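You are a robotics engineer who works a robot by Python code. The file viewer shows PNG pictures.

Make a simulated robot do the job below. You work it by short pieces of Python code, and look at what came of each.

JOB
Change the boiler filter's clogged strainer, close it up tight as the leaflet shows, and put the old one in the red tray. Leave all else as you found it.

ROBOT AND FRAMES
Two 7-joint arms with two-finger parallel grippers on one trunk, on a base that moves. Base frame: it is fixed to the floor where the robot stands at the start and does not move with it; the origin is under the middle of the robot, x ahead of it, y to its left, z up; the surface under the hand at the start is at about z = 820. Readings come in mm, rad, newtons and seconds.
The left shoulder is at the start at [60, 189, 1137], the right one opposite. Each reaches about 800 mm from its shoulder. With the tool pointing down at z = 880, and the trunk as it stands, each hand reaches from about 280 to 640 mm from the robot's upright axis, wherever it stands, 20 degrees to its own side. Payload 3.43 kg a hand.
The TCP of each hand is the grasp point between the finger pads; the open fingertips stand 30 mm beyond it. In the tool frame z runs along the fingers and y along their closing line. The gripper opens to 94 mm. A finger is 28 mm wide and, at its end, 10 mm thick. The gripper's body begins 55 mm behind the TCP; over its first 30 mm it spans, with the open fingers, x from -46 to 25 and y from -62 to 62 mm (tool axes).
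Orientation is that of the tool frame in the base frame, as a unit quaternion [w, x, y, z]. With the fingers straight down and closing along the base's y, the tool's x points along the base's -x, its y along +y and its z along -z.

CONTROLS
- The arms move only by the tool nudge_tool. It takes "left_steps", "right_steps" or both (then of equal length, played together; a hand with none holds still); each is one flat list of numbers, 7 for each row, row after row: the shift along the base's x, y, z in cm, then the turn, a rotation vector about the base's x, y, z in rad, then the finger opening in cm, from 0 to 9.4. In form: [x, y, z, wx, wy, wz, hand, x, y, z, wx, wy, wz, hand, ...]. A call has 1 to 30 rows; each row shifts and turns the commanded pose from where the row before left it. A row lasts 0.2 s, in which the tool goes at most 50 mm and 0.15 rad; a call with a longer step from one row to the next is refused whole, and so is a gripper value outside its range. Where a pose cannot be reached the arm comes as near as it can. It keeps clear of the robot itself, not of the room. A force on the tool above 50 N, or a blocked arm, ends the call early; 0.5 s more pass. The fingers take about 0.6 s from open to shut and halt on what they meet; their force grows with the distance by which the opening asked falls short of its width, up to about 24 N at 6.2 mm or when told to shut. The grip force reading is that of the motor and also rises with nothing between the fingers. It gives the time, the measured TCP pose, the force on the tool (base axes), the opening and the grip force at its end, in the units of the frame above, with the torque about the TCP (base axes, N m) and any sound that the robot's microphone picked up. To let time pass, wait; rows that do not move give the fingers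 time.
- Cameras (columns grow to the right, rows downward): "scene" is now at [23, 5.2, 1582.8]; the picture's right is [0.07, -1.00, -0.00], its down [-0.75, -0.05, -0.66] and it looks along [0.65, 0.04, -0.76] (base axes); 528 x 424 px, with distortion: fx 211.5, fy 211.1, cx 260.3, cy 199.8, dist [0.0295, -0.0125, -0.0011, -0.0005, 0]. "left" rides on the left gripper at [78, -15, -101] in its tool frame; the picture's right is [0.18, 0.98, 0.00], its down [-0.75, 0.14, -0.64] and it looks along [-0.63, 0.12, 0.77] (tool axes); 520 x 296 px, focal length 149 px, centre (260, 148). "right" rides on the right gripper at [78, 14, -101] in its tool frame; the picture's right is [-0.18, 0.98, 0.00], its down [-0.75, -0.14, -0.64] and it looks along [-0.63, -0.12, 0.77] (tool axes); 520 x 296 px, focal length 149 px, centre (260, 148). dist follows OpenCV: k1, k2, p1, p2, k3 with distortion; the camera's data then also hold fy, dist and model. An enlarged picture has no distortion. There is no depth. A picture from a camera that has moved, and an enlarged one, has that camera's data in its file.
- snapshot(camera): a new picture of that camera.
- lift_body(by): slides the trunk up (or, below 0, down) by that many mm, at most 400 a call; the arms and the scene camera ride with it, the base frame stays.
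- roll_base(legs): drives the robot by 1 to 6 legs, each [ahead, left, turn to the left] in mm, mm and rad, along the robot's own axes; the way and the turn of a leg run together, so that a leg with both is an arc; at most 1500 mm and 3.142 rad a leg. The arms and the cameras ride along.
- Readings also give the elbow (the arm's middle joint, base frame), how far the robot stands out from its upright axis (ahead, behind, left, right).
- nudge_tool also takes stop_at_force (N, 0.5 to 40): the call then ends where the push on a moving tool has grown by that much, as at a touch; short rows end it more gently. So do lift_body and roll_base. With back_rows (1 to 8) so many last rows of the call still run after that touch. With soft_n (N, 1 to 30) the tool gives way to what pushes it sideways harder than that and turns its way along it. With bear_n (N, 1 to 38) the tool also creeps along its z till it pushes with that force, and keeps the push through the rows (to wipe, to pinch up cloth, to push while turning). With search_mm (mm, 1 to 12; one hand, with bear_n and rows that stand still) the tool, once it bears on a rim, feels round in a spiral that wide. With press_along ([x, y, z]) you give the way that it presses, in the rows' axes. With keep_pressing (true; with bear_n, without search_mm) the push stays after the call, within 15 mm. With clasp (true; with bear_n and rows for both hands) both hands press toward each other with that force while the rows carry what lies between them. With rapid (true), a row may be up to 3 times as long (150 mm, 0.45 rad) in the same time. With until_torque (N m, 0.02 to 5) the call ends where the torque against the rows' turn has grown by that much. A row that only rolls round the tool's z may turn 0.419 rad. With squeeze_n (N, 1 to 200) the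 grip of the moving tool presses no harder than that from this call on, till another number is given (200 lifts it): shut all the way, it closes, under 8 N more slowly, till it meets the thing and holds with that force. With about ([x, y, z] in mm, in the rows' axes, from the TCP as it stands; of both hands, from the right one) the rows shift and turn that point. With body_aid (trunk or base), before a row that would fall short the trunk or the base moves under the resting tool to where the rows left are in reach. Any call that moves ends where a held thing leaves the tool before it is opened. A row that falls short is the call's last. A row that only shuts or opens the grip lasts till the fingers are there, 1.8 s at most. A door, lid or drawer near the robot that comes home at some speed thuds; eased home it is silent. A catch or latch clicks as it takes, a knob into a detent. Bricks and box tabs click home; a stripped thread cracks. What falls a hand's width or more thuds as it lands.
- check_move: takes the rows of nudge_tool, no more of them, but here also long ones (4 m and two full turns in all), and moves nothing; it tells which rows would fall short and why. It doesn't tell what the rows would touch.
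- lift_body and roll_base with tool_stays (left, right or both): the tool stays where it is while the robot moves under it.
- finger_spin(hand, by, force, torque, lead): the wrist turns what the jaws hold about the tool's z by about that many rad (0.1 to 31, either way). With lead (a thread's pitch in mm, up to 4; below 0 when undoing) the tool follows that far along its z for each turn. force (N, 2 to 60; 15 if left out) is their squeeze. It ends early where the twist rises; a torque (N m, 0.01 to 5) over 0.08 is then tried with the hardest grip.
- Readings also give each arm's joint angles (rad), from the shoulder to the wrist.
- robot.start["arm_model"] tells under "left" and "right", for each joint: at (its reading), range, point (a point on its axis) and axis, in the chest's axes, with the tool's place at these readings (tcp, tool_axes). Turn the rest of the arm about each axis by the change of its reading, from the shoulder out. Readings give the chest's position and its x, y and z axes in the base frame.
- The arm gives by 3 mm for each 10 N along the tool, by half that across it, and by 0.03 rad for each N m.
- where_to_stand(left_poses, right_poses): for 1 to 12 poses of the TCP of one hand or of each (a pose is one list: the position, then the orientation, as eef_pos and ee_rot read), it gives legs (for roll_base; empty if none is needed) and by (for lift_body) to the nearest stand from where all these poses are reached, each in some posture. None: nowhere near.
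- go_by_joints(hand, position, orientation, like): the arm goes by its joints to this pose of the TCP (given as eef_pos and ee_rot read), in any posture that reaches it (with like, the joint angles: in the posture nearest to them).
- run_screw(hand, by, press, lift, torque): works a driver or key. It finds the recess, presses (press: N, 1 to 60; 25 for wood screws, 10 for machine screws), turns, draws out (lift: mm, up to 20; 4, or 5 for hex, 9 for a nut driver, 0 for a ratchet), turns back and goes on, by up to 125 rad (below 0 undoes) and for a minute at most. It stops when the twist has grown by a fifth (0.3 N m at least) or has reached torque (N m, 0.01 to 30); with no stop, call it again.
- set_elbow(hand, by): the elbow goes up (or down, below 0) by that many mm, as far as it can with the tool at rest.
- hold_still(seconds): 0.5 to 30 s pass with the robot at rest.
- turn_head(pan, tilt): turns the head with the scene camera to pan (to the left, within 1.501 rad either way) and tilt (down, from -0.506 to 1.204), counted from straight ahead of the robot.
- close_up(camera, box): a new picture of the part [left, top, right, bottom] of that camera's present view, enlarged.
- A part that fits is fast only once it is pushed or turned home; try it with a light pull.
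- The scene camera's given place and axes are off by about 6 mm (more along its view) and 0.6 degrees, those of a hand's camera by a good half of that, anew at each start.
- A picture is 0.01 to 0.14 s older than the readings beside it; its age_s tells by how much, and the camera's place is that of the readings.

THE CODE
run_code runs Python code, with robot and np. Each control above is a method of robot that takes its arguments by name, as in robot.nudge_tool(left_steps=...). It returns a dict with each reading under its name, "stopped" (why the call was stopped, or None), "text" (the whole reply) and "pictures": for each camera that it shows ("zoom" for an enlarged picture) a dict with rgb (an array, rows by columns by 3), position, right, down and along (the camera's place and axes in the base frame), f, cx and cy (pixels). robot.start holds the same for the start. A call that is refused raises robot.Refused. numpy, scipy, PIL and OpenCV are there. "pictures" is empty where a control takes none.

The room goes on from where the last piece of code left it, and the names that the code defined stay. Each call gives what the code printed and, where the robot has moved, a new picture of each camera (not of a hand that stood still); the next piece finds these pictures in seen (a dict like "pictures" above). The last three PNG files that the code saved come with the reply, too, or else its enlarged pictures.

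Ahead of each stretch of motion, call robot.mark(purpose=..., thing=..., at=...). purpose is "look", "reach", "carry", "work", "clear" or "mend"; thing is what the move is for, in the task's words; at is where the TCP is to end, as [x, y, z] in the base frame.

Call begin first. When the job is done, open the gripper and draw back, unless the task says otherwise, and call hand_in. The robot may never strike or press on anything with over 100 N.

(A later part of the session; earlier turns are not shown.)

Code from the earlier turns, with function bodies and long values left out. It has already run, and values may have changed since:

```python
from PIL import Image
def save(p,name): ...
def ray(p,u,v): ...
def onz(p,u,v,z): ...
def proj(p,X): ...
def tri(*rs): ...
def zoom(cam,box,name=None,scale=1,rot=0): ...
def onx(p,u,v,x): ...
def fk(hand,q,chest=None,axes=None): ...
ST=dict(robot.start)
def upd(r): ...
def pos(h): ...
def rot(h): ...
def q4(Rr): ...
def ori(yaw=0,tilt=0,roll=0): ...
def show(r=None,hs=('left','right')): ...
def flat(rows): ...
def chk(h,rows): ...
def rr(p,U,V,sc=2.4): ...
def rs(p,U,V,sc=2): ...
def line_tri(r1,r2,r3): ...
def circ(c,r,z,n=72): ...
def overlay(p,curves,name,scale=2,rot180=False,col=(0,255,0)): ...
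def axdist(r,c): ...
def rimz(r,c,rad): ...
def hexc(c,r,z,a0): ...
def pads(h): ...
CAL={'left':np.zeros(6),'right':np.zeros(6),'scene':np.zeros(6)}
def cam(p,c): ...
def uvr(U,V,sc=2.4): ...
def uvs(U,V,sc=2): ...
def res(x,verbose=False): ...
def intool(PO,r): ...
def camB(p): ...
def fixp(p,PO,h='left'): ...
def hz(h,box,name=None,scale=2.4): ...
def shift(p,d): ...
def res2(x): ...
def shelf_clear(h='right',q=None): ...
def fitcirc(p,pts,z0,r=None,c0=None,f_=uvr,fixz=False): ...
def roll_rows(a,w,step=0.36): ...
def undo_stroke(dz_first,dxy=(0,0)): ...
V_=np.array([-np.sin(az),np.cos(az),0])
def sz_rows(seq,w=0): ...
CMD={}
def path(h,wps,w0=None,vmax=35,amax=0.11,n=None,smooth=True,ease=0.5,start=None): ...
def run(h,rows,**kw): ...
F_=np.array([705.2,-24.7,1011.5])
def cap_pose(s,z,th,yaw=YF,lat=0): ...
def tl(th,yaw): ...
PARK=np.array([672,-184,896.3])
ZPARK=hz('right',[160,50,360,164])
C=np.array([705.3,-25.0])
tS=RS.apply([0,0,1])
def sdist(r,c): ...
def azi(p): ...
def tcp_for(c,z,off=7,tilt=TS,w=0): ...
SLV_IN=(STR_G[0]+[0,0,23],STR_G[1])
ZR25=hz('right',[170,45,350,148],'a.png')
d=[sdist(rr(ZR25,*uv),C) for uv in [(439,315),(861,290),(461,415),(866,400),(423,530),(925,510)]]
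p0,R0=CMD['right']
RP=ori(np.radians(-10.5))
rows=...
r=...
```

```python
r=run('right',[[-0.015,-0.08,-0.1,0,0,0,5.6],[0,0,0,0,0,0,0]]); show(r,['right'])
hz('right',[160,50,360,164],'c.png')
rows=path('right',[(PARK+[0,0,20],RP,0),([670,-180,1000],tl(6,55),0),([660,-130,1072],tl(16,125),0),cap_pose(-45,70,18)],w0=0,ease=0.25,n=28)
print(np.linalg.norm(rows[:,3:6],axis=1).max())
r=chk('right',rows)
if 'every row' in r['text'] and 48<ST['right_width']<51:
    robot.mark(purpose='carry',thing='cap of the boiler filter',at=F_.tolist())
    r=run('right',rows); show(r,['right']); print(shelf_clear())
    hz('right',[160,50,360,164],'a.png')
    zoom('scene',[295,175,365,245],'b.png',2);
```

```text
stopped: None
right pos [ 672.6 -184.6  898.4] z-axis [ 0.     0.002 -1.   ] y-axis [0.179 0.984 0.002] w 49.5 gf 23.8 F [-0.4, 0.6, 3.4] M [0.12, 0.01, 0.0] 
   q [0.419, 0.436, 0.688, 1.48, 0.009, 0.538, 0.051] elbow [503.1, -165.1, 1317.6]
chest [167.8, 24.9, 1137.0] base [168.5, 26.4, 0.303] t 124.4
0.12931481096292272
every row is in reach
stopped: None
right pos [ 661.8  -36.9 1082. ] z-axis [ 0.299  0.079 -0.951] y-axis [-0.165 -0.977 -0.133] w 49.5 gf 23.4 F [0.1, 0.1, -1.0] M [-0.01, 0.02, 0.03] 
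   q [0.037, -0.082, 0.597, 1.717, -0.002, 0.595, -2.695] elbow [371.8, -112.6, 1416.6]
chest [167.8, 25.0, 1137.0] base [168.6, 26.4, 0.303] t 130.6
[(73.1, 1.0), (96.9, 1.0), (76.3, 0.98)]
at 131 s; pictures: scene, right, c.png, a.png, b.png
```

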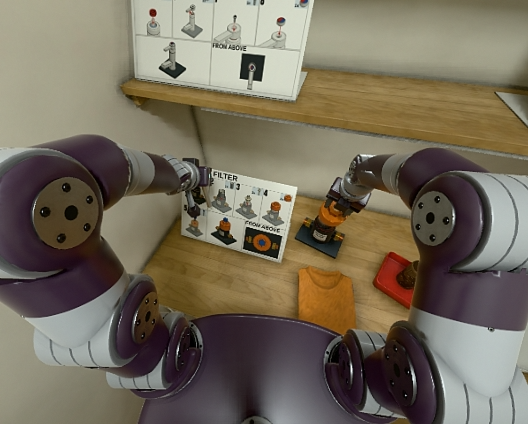

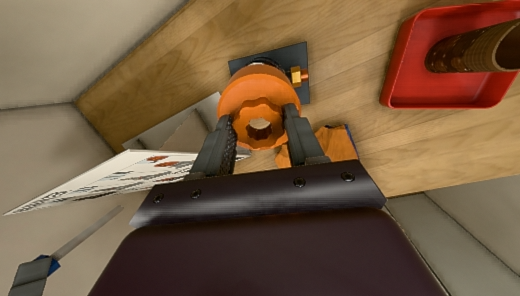

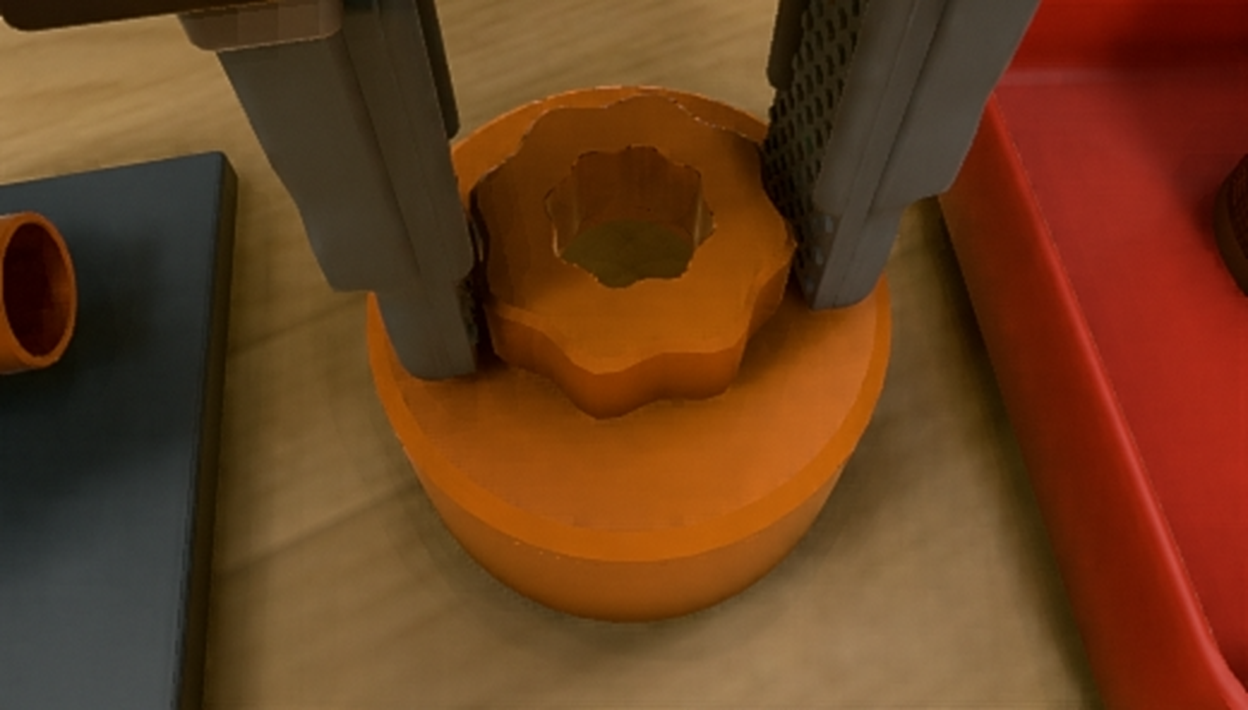

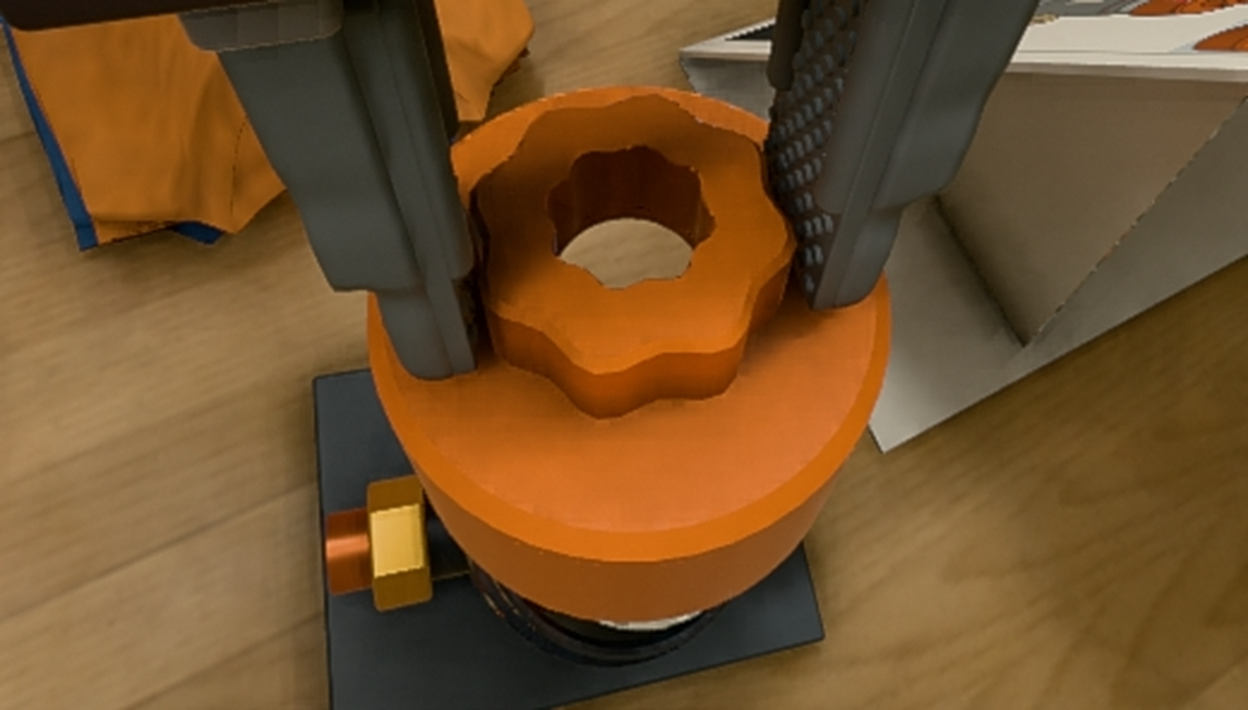

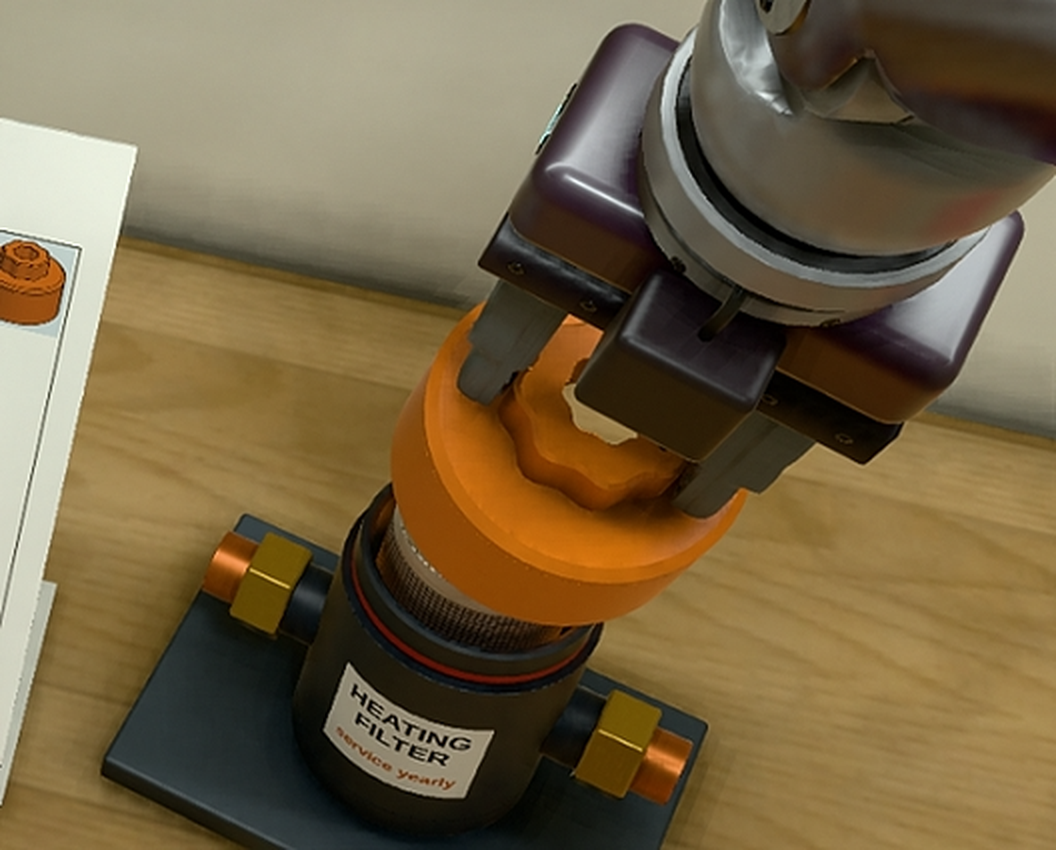

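```python
rows=path('right',[cap_pose(-21,50,15),cap_pose(-9,25,8)],w0=0,vmax=11,ease=0.3)
r=run('right',rows); show(r,['right']); print(shelf_clear())
hz('right',[160,50,360,164],'a.png')
zoom('scene',[295,175,365,245],'b.png',2);
```

```text
stopped: None
right pos [ 696.7  -26.5 1037.6] z-axis [ 0.133  0.032 -0.991] y-axis [-0.172 -0.984 -0.055] w 49.5 gf 23.7 F [-1.1, 0.2, -1.5] M [-0.02, 0.0, 0.0] 
   q [0.035, 0.215, 0.546, 1.484, -0.005, 0.757, -2.695] elbow [441.7, -95.6, 1382.5]
chest [168.1, 25.2, 1137.0] base [168.6, 26.4, 0.303] t 132.7
[(55.2, 0.66), (73.0, 0.78), (60.0, 0.55)]
at 133 s; pictures: scene, right, a.png, b.png
```

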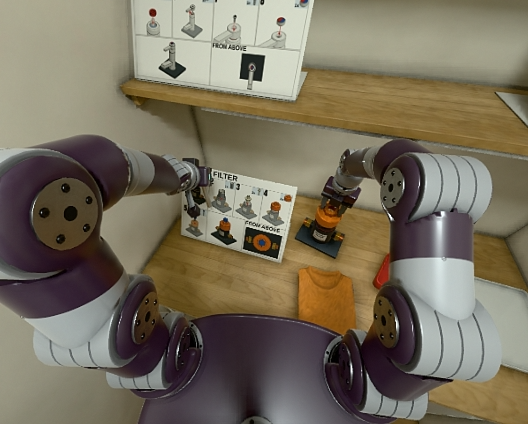

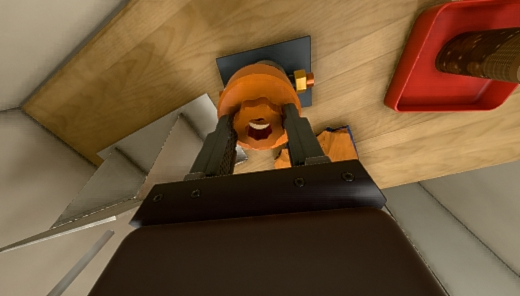

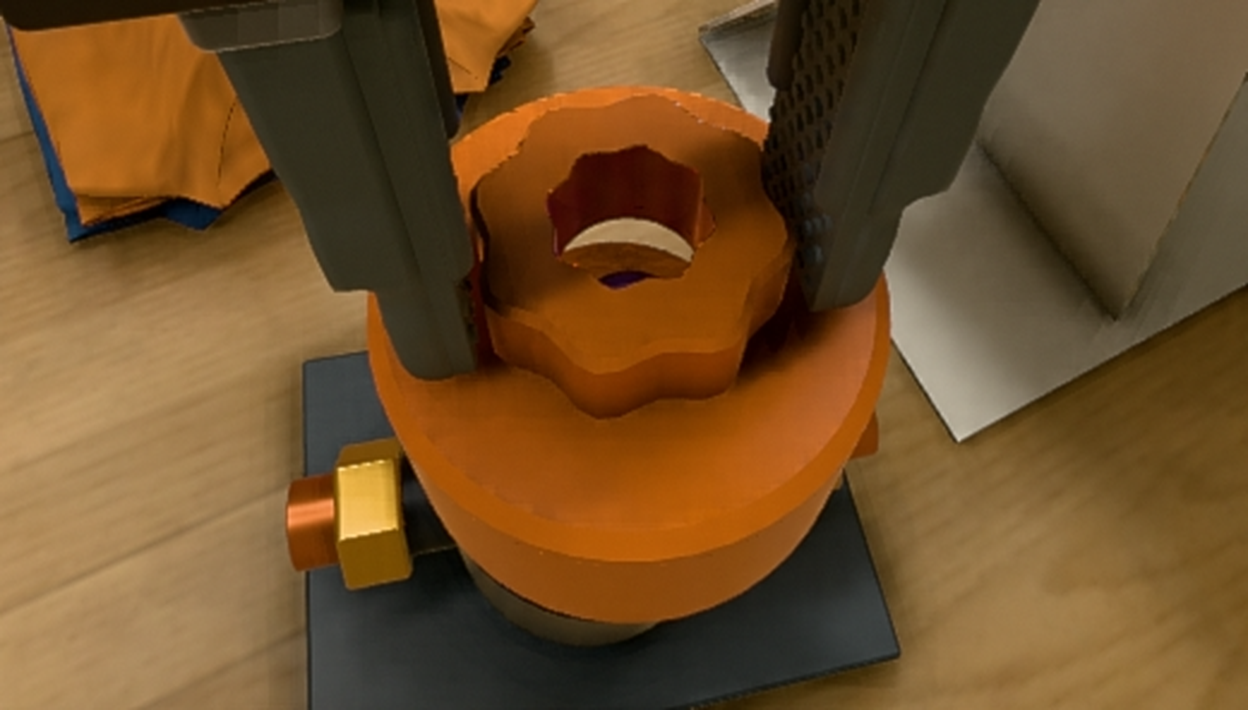

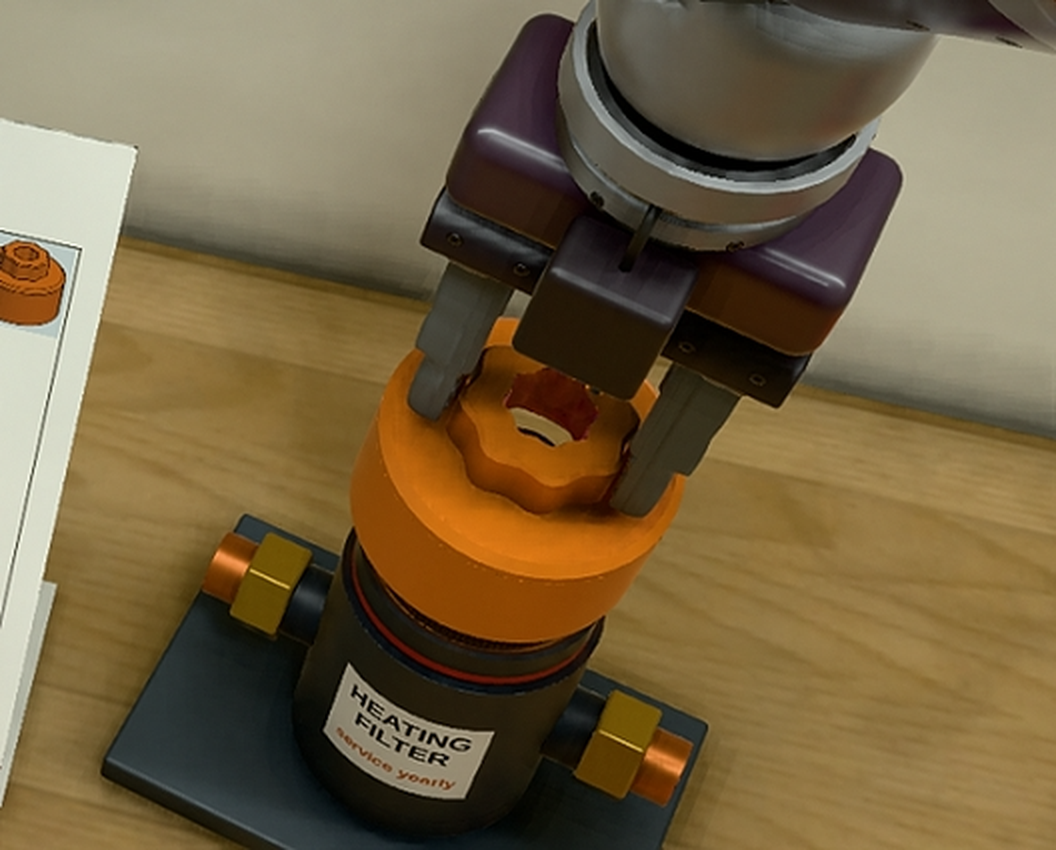

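```python
seq=[(-9,25,8),(-7.2,22.5,6.8),(-5.5,20,5.7),(-3.8,18,4.4),(-2.5,16.5,3.5)]
rows=np.array(sz_rows(seq)); rows[:,:3]+=-0.07*V_/len(rows)
r=run('right',rows,stop_at_force=3); show(r,['right']); print(shelf_clear())
ZR28=hz('right',[160,50,360,164],'a.png')
zoom('scene',[303,185,353,235],'b.png',2);
```

```text
stopped: None
right pos [ 702.6  -24.6 1029.7] z-axis [ 0.057  0.013 -0.998] y-axis [-0.179 -0.984 -0.023] w 49.5 gf 24.1 F [0.2, -0.2, -1.3] M [0.0, -0.02, 0.0] 
   q [0.037, 0.309, 0.511, 1.403, -0.003, 0.859, -2.698] elbow [461.6, -91.5, 1372.9]
chest [168.2, 25.2, 1137.0] base [168.6, 26.4, 0.303] t 133.9
[(48.2, 0.55), (65.5, 0.67), (53.4, 0.44)]
at 134 s; pictures: scene, right, a.png, b.png
```

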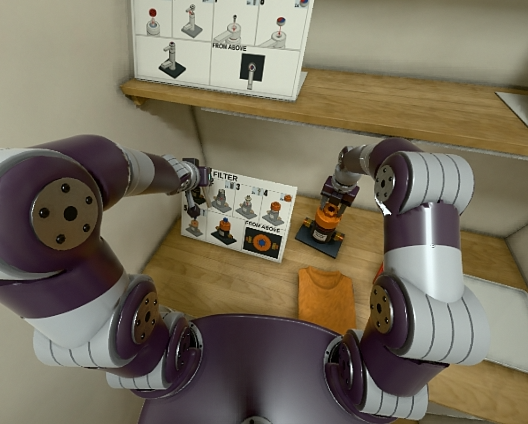

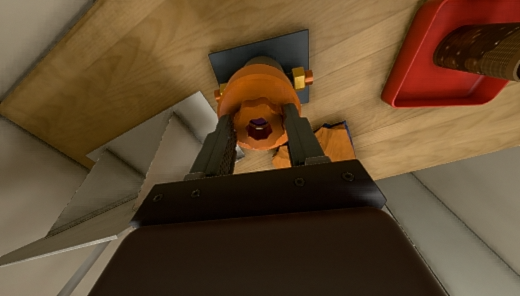

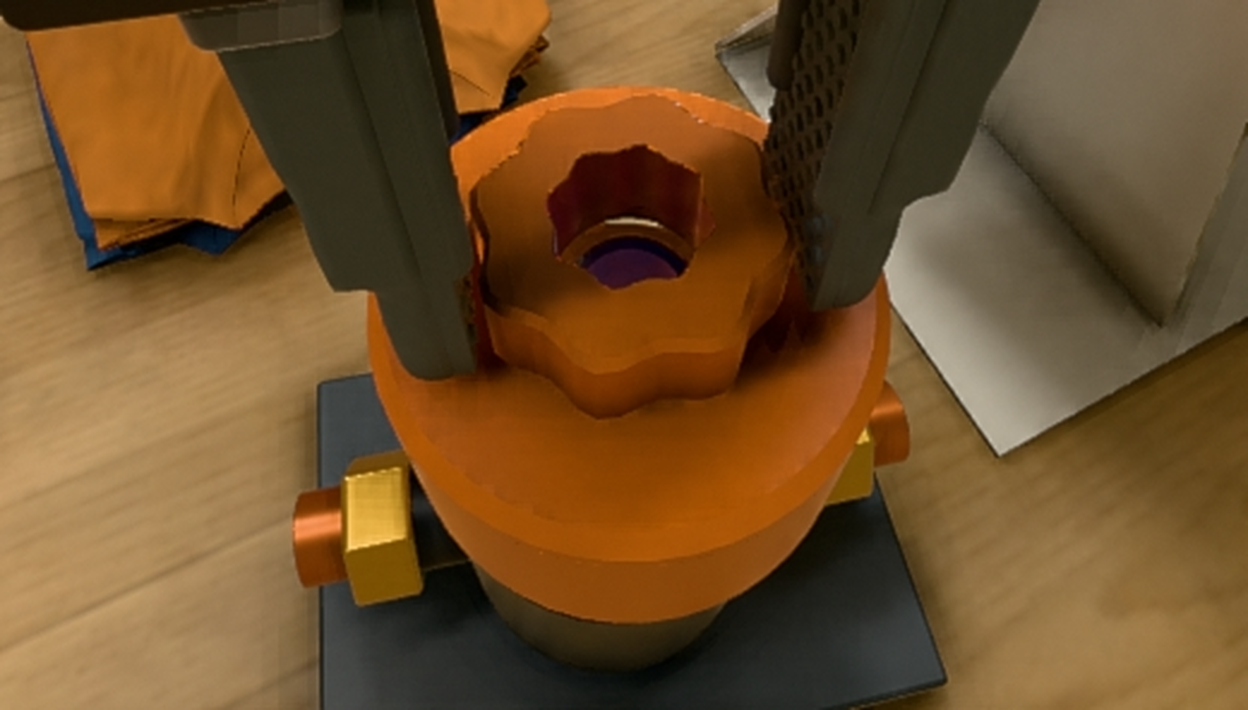

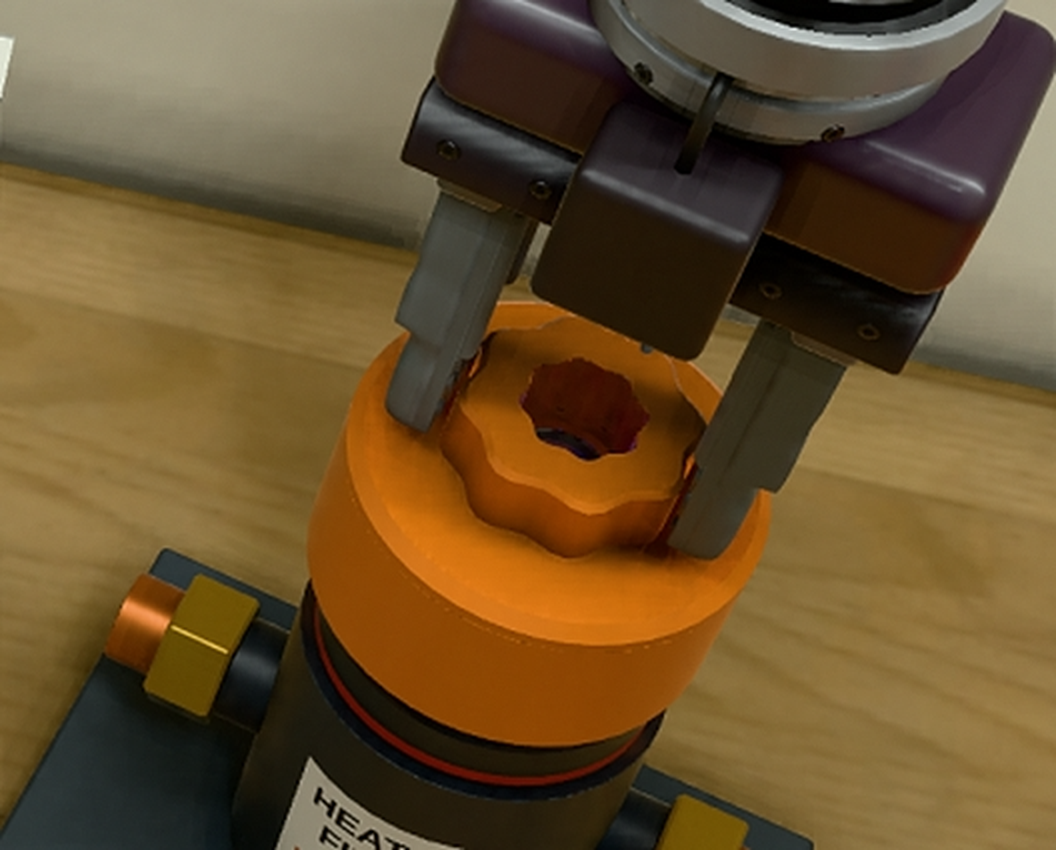

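```python
seq=[(-2.5,16.5,3.5),(-2,13.5,2.8),(-1.2,10.5,1.7),(-0.6,8,0.8),(0,5.5,0),(0,3.5,0),(0,2,0),(0,0.5,0),(0,-1,0),(0,-2.5,0),(0,-4,0),(0,-5.5,0)]
r=run('right',sz_rows(seq),stop_at_force=4); show(r,['right']); print(shelf_clear())
ZR29=hz('right',[160,50,360,164],'a.png')
zoom('scene',[295,175,365,245],'b.png',2);
```

```text
{'stopped in row 10 (right hand)': "the force on the tool changed by as much as was asked; the commanded pose now lies on the row's line, as far along as the tool got"}
stopped: stopped in row 10 (right hand): the force on the tool changed by as much as was asked; the commanded pose now lies on the row's line, as far along as the tool got
right pos [ 706.2  -24.8 1010.4] z-axis [ 0.002 -0.    -1.   ] y-axis [-0.179 -0.984 -0.   ] w 49.5 gf 24.6 F [0.5, -1.3, 0.3] M [-0.06, 0.01, -0.03] 
   q [0.038, 0.387, 0.501, 1.351, -0.002, 0.901, -2.7] elbow [477.8, -84.5, 1358.3]
chest [168.9, 25.9, 1136.8] base [168.6, 26.4, 0.303] t 136.4
[(51.2, 0.41), (68.9, 0.54), (56.1, 0.3)]
at 136 s; pictures: scene, right, a.png, b.png
```

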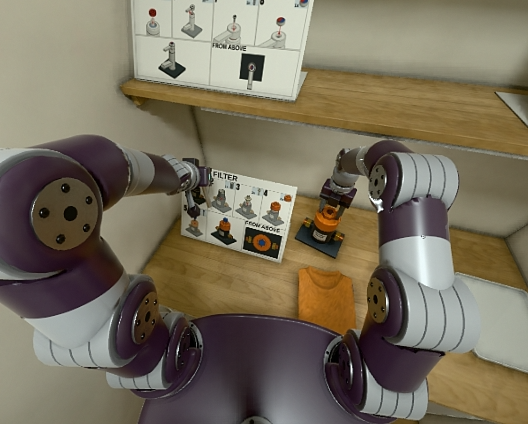

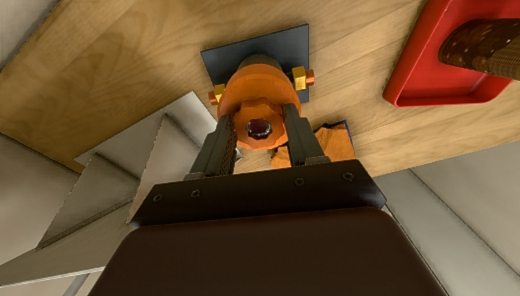

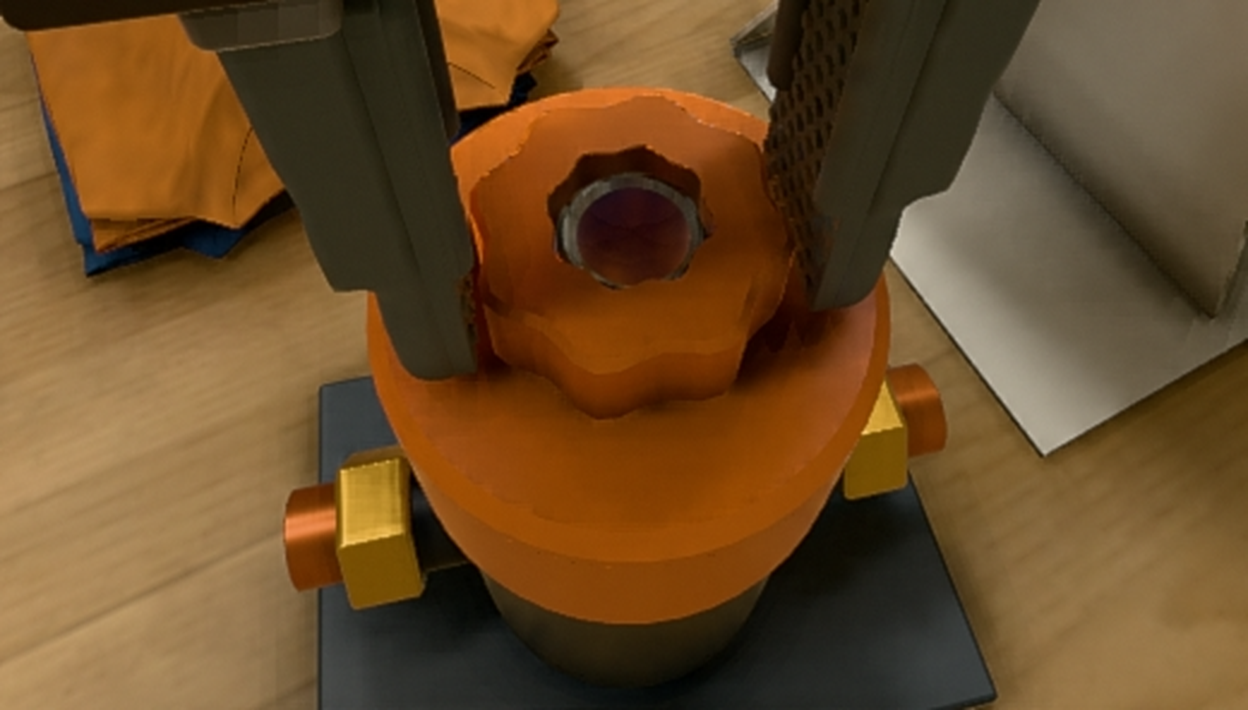

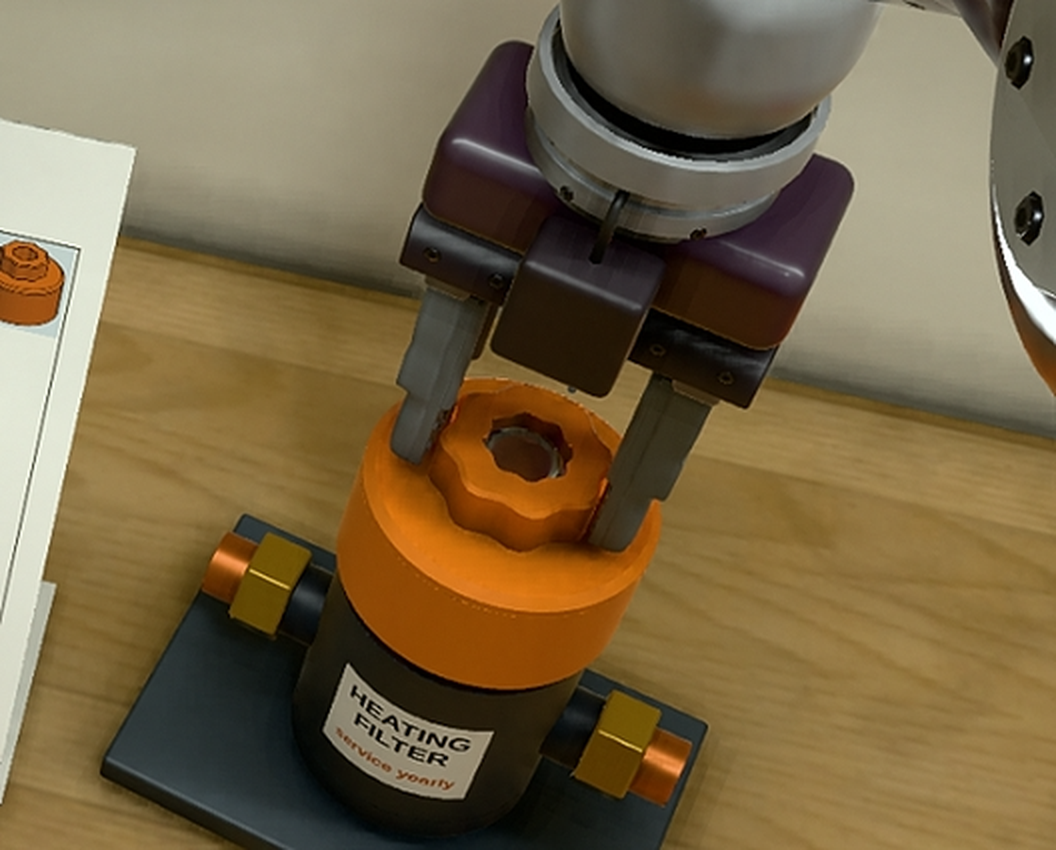

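```python
robot.mark(purpose='work',thing='cap of the boiler filter',at=[705.3,-25,1001])
rows=[[0,-0.02,-0.2,0,0,0,0]]+roll_rows(-np.pi/2,0,0.3)+[[0,0,-0.1,0,0,-0.14,0]]+roll_rows(-np.pi/2+0.14,0,0.4)+[[0,0,0,0,0,0,0]]*2
r=run('right',rows,until_torque=0.4); show(r,['right'])
hz('right',[160,50,360,164],'a.png')
zoom('scene',[295,175,365,245],'b.png',2);
```

```text
{'right_mean force': [-2.74, -1.1, 1.98]}
stopped: None
right pos [ 704.4  -24.5 1008.2] z-axis [-0.004  0.002 -1.   ] y-axis [0.181 0.983 0.002] w 49.5 gf 24.4 F [-2.9, -0.3, 1.6] M [0.0, 0.0, 0.0] 
   q [0.038, 0.396, 0.49, 1.36, 0.002, 0.899, 0.44] elbow [476.9, -85.3, 1357.0]
chest [167.5, 24.9, 1138.0] base [168.5, 26.5, 0.303] t 139.2
at 139 s; pictures: scene, right, a.png, b.png
```

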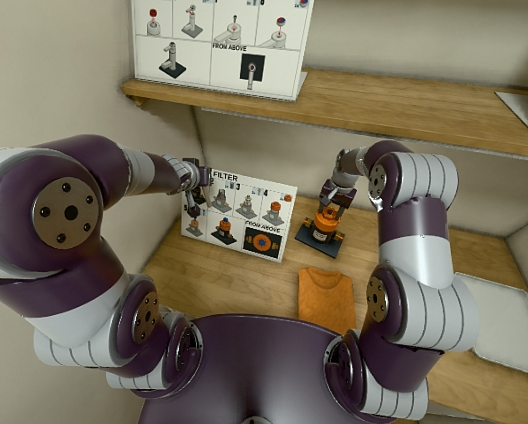

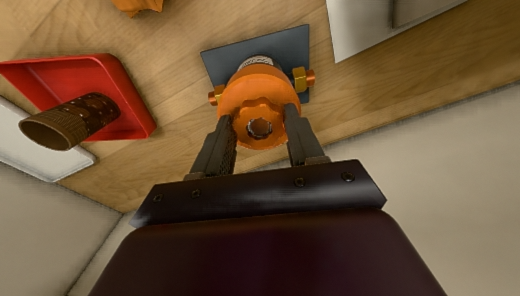

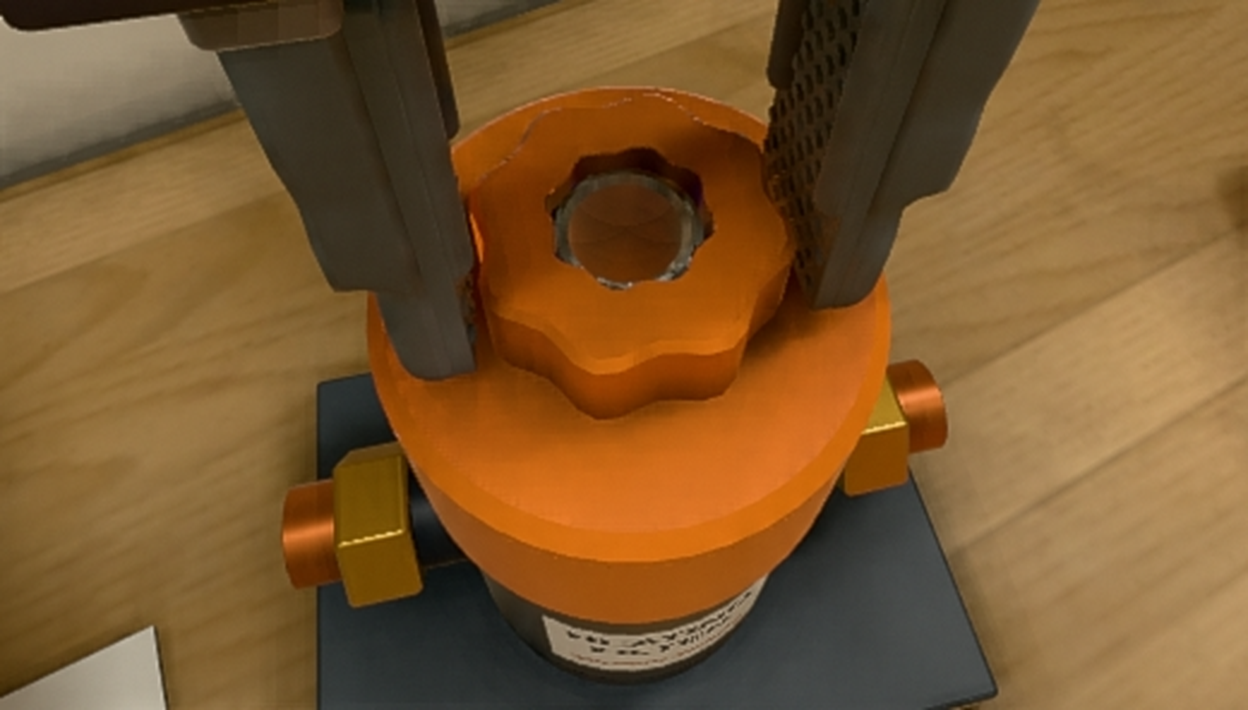

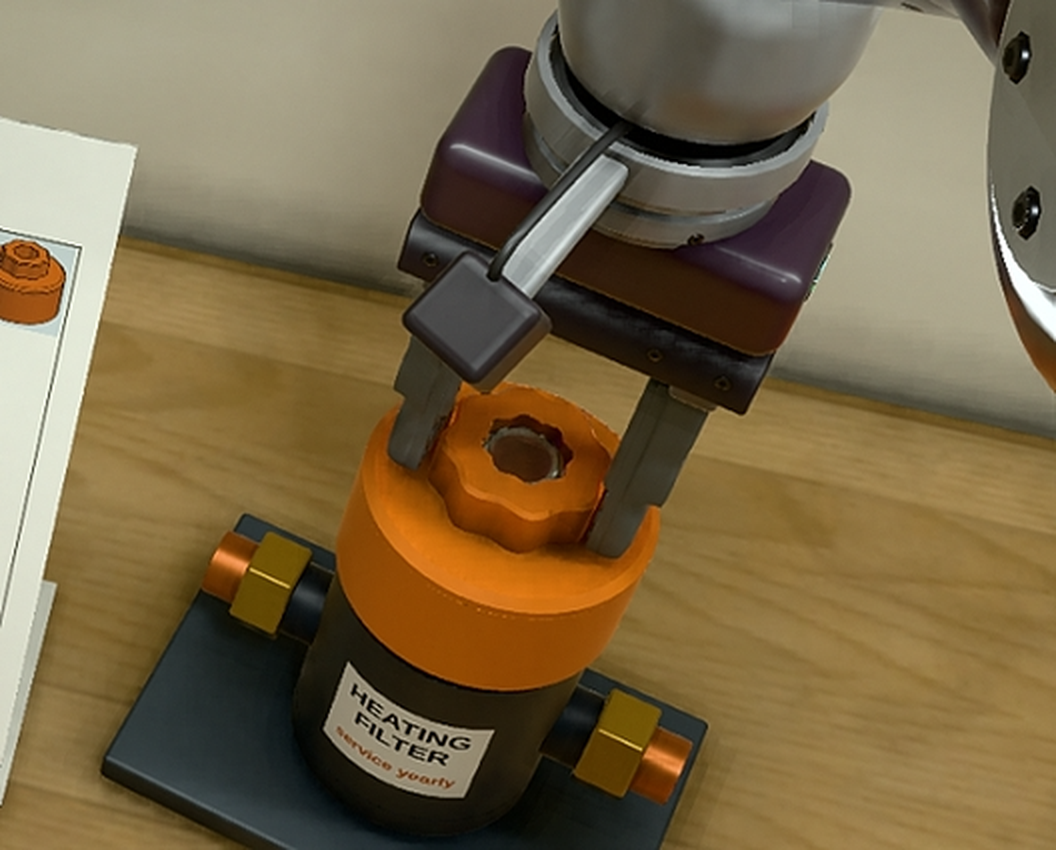

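```python
def do_stroke(dz0,dxy=(0,0),a=np.pi,tq=0.4):
    rows=[[dxy[0],dxy[1],dz0,0,0,0,5.9],[0,0,0,0,0,0,5.9]]+roll_rows(np.pi,5.9,0.4)+[[0,0,0,0,0,0,0]]
    r=run('right',rows)
    print('regrip',ST['right_width'],ST['right_ft_force'],pos('right'),r['stopped'])
    if not 47<ST['right_width']<52 or r['stopped']: return r
    rows=[[0,0,-0.09,0,0,-0.1,0]]+roll_rows(-a/2+0.1,0,0.4)+[[0,0,-0.085,0,0,-0.14,0]]+roll_rows(-a/2+0.14,0,0.4)
    r=run('right',rows,until_torque=tq); show(r,['right'])
    return r
for i,(dz,dxy) in enumerate([(-0.08,(-0.03,-0.01)),(0,(0,0)),(0,(0,0))]):
    r=do_stroke(dz,dxy)
    if r['stopped'] or abs(ST['right_ft_force'][2])>7: break
print(i)
hz('right',[160,50,360,164],'a.png')
zoom('scene',[295,175,365,245],'b.png',2);
```

```text
regrip 49.5 [-0.1, 0.9, -0.7] [ 705.8  -24.4 1008.1] None
stopped: None
right pos [ 704.7  -24.3 1005.5] z-axis [-0.006 -0.001 -1.   ] y-axis [ 0.181  0.983 -0.003] w 49.5 gf 23.9 F [-2.5, -2.0, 3.5] M [0.07, -0.04, 0.07] 
   q [0.038, 0.41, 0.476, 1.372, 0.002, 0.887, 0.442] elbow [481.1, -82.0, 1357.6]
chest [167.6, 25.1, 1136.2] base [168.5, 26.5, 0.303] t 145.6
regrip 49.5 [-0.3, -0.2, 1.1] [ 704.9  -24.3 1005.3] None
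stopped: None
right pos [ 704.8  -24.2 1004.7] z-axis [-0.002  0.004 -1.   ] y-axis [0.181 0.983 0.004] w 49.5 gf 24.2 F [0.3, 0.0, 3.1] M [0.03, -0.04, 0.01] 
   q [0.04, 0.417, 0.464, 1.384, 0.003, 0.876, 0.436] elbow [482.9, -83.8, 1358.2]
chest [168.1, 24.9, 1136.7] base [168.6, 26.4, 0.303] t 152.0
regrip 49.5 [-0.2, -0.7, 0.5] [ 704.8  -24.2 1004.2] None
stopped: None
right pos [ 705.8  -25.  1003.2] z-axis [ 0.004 -0.    -1.   ] y-axis [0.183 0.983 0.   ] w 49.5 gf 24.2 F [3.1, 1.0, 2.1] M [-0.02, 0.02, 0.03] 
   q [0.038, 0.419, 0.457, 1.398, 0.0, 0.864, 0.442] elbow [482.3, -82.6, 1356.7]
chest [168.7, 25.1, 1136.7] base [168.6, 26.4, 0.303] t 158.0
2
at 158 s; pictures: scene, right, a.png, b.png
```

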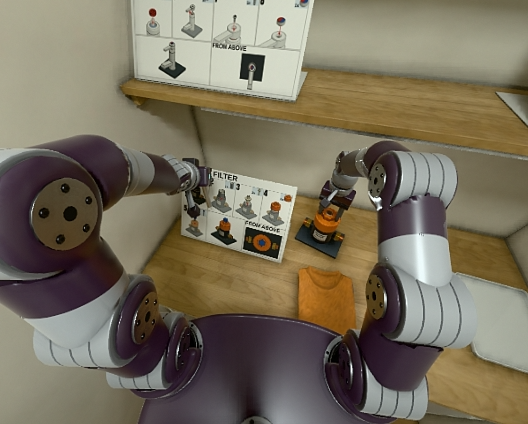

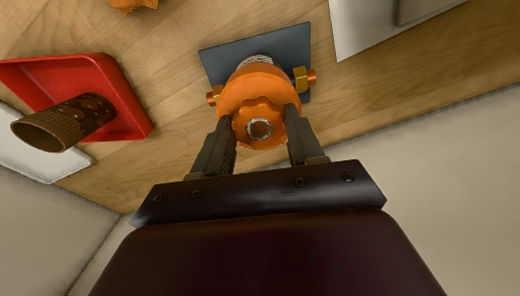

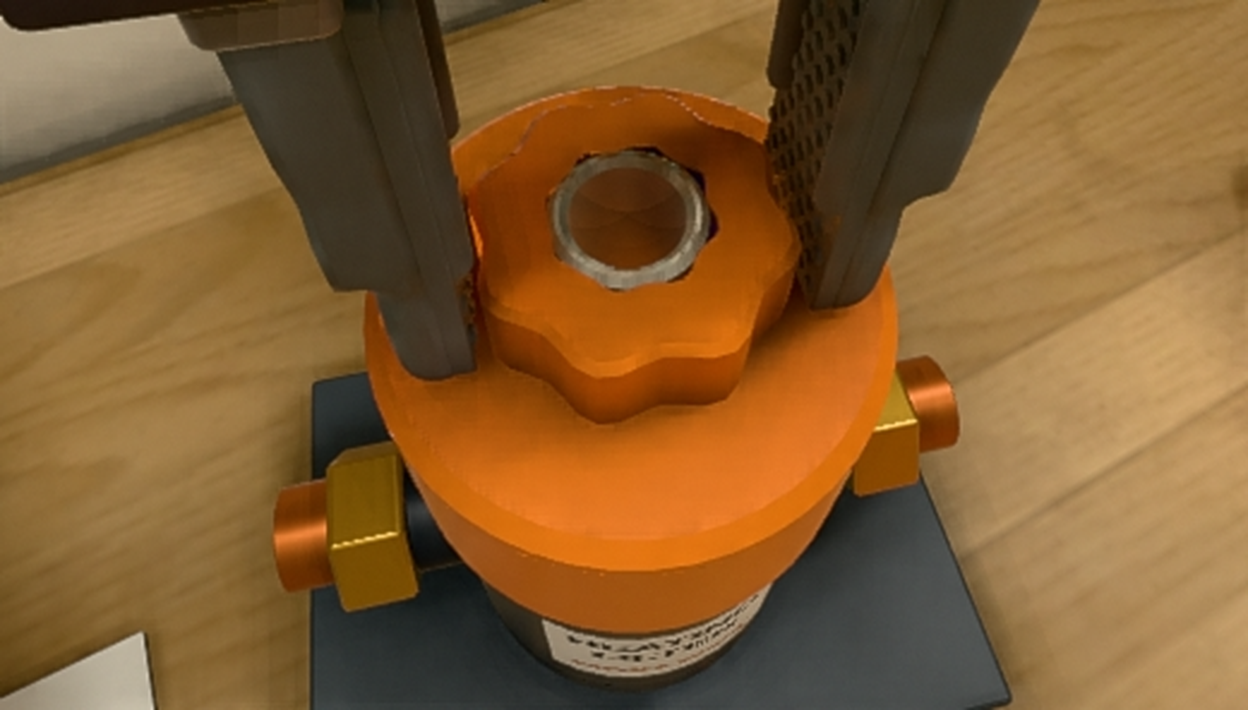

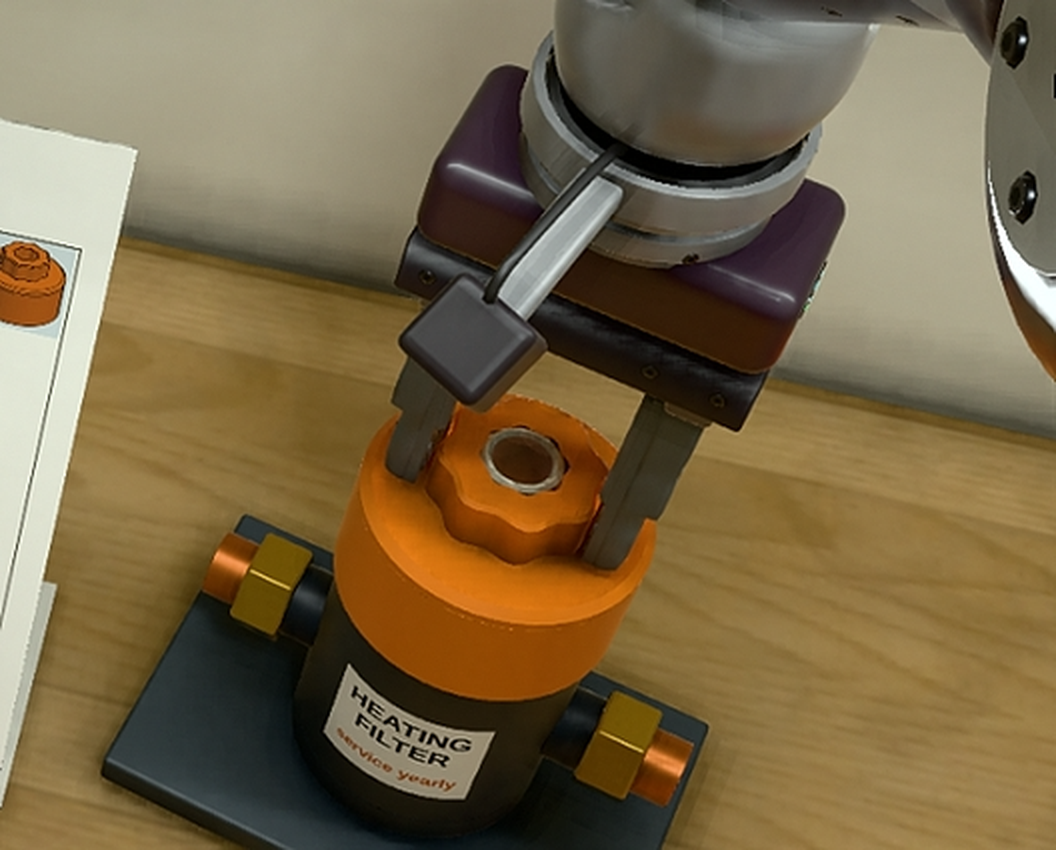

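```python
def yaw_r():
    y=rot('right').apply([0,1,0]); return np.degrees(np.arctan2(y[1],y[0]))-90
rows=[[0.02,0,0,0,0,0,5.9],[0,0,0,0,0,0,5.9]]+roll_rows(np.pi,5.9,0.4)+[[0,0,0,0,0,0,0]]
r=run('right',rows); print(ST['right_width'],ST['right_ft_force'],yaw_r())
rows=[[0,0,-0.075,0,0,-0.1,0]]+roll_rows(-1.1,0,0.4)+[[0,0,-0.07,0,0,-0.14,0]]+roll_rows(-0.9,0,0.3)+[[0,0,0,0,0,-a,0] for a in (0.2,0.15,0.12,0.1,0.08,0.06,0.05,0.05,0.05,0.04,0.04,0.04,0.04,0.04)]
print(np.array(rows)[:,5].sum())
r=run('right',rows,until_torque=0.45); show(r,['right']); print('yaw',yaw_r())
hz('right',[160,50,360,164],'a.png')
zoom('scene',[295,175,365,245],'b.png',2);
```

```text
49.5 [-0.9, 0.0, -0.4] -190.21237065785004
-3.3
{'stopped in row 20 (right hand)': 'the torque grew by the amount asked; the commanded pose is now the measured one'}
stopped: stopped in row 20 (right hand): the torque grew by the amount asked; the commanded pose is now the measured one
right pos [ 705.1  -25.6 1000.9] z-axis [-0.006  0.001 -1.   ] y-axis [ 0.203  0.979 -0.001] w 49.0 gf 24.1 F [-1.2, -0.1, -0.2] M [-0.01, -0.03, -0.42] 
   q [0.04, 0.435, 0.445, 1.396, 0.003, 0.869, 0.459] elbow [483.8, -84.7, 1356.8]
chest [168.2, 24.9, 1136.7] base [168.6, 26.4, 0.303] t 167.6
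yaw -11.706078022593218
at 168 s; pictures: scene, a.png, b.png
```

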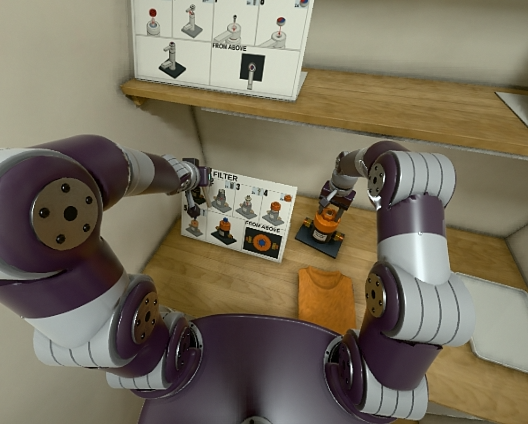

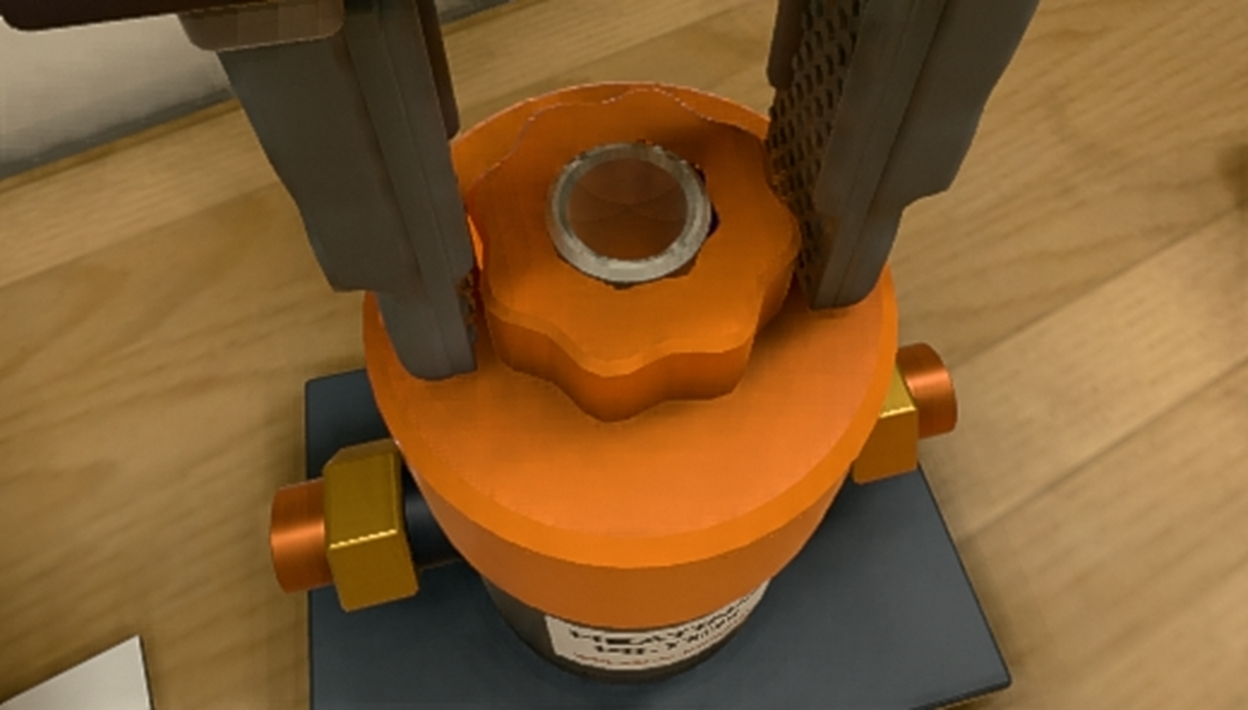

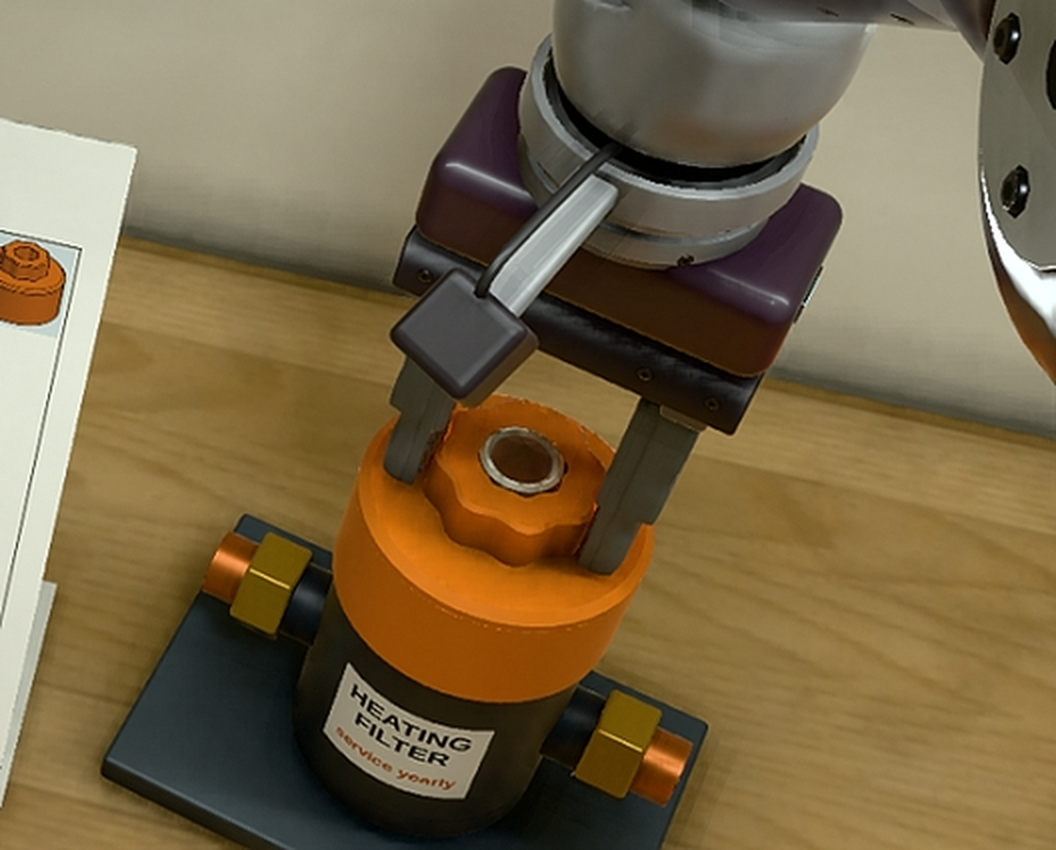

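```python
for k in range(5):
    r=run('right',[[0,0,0,0,0,-0.01,0]]*2); print(k,ST['right_moment'],ST['right_ft_force'],round(yaw_r(),2),ST['right_width'],r['stopped'])
    if ST['right_moment'][2]>0.6: break
hz('right',[160,50,360,164],'a.png');
```

```text
0 [0.05, -0.06, 0.04] [-0.9, 0.9, -0.5] -11.59 49.0 None
1 [-0.04, -0.05, 0.37] [0.9, -3.1, 1.0] -12.29 49.0 None
2 [0.01, 0.0, 0.51] [0.0, 0.1, 0.4] -12.97 49.3 None
3 [-0.02, -0.02, 0.45] [2.1, -2.8, 0.2] -14.36 49.3 None
4 [0.03, -0.02, 0.43] [-0.3, -0.2, 0.4] -15.63 49.5 None
at 171 s; pictures: scene, right, a.png
```

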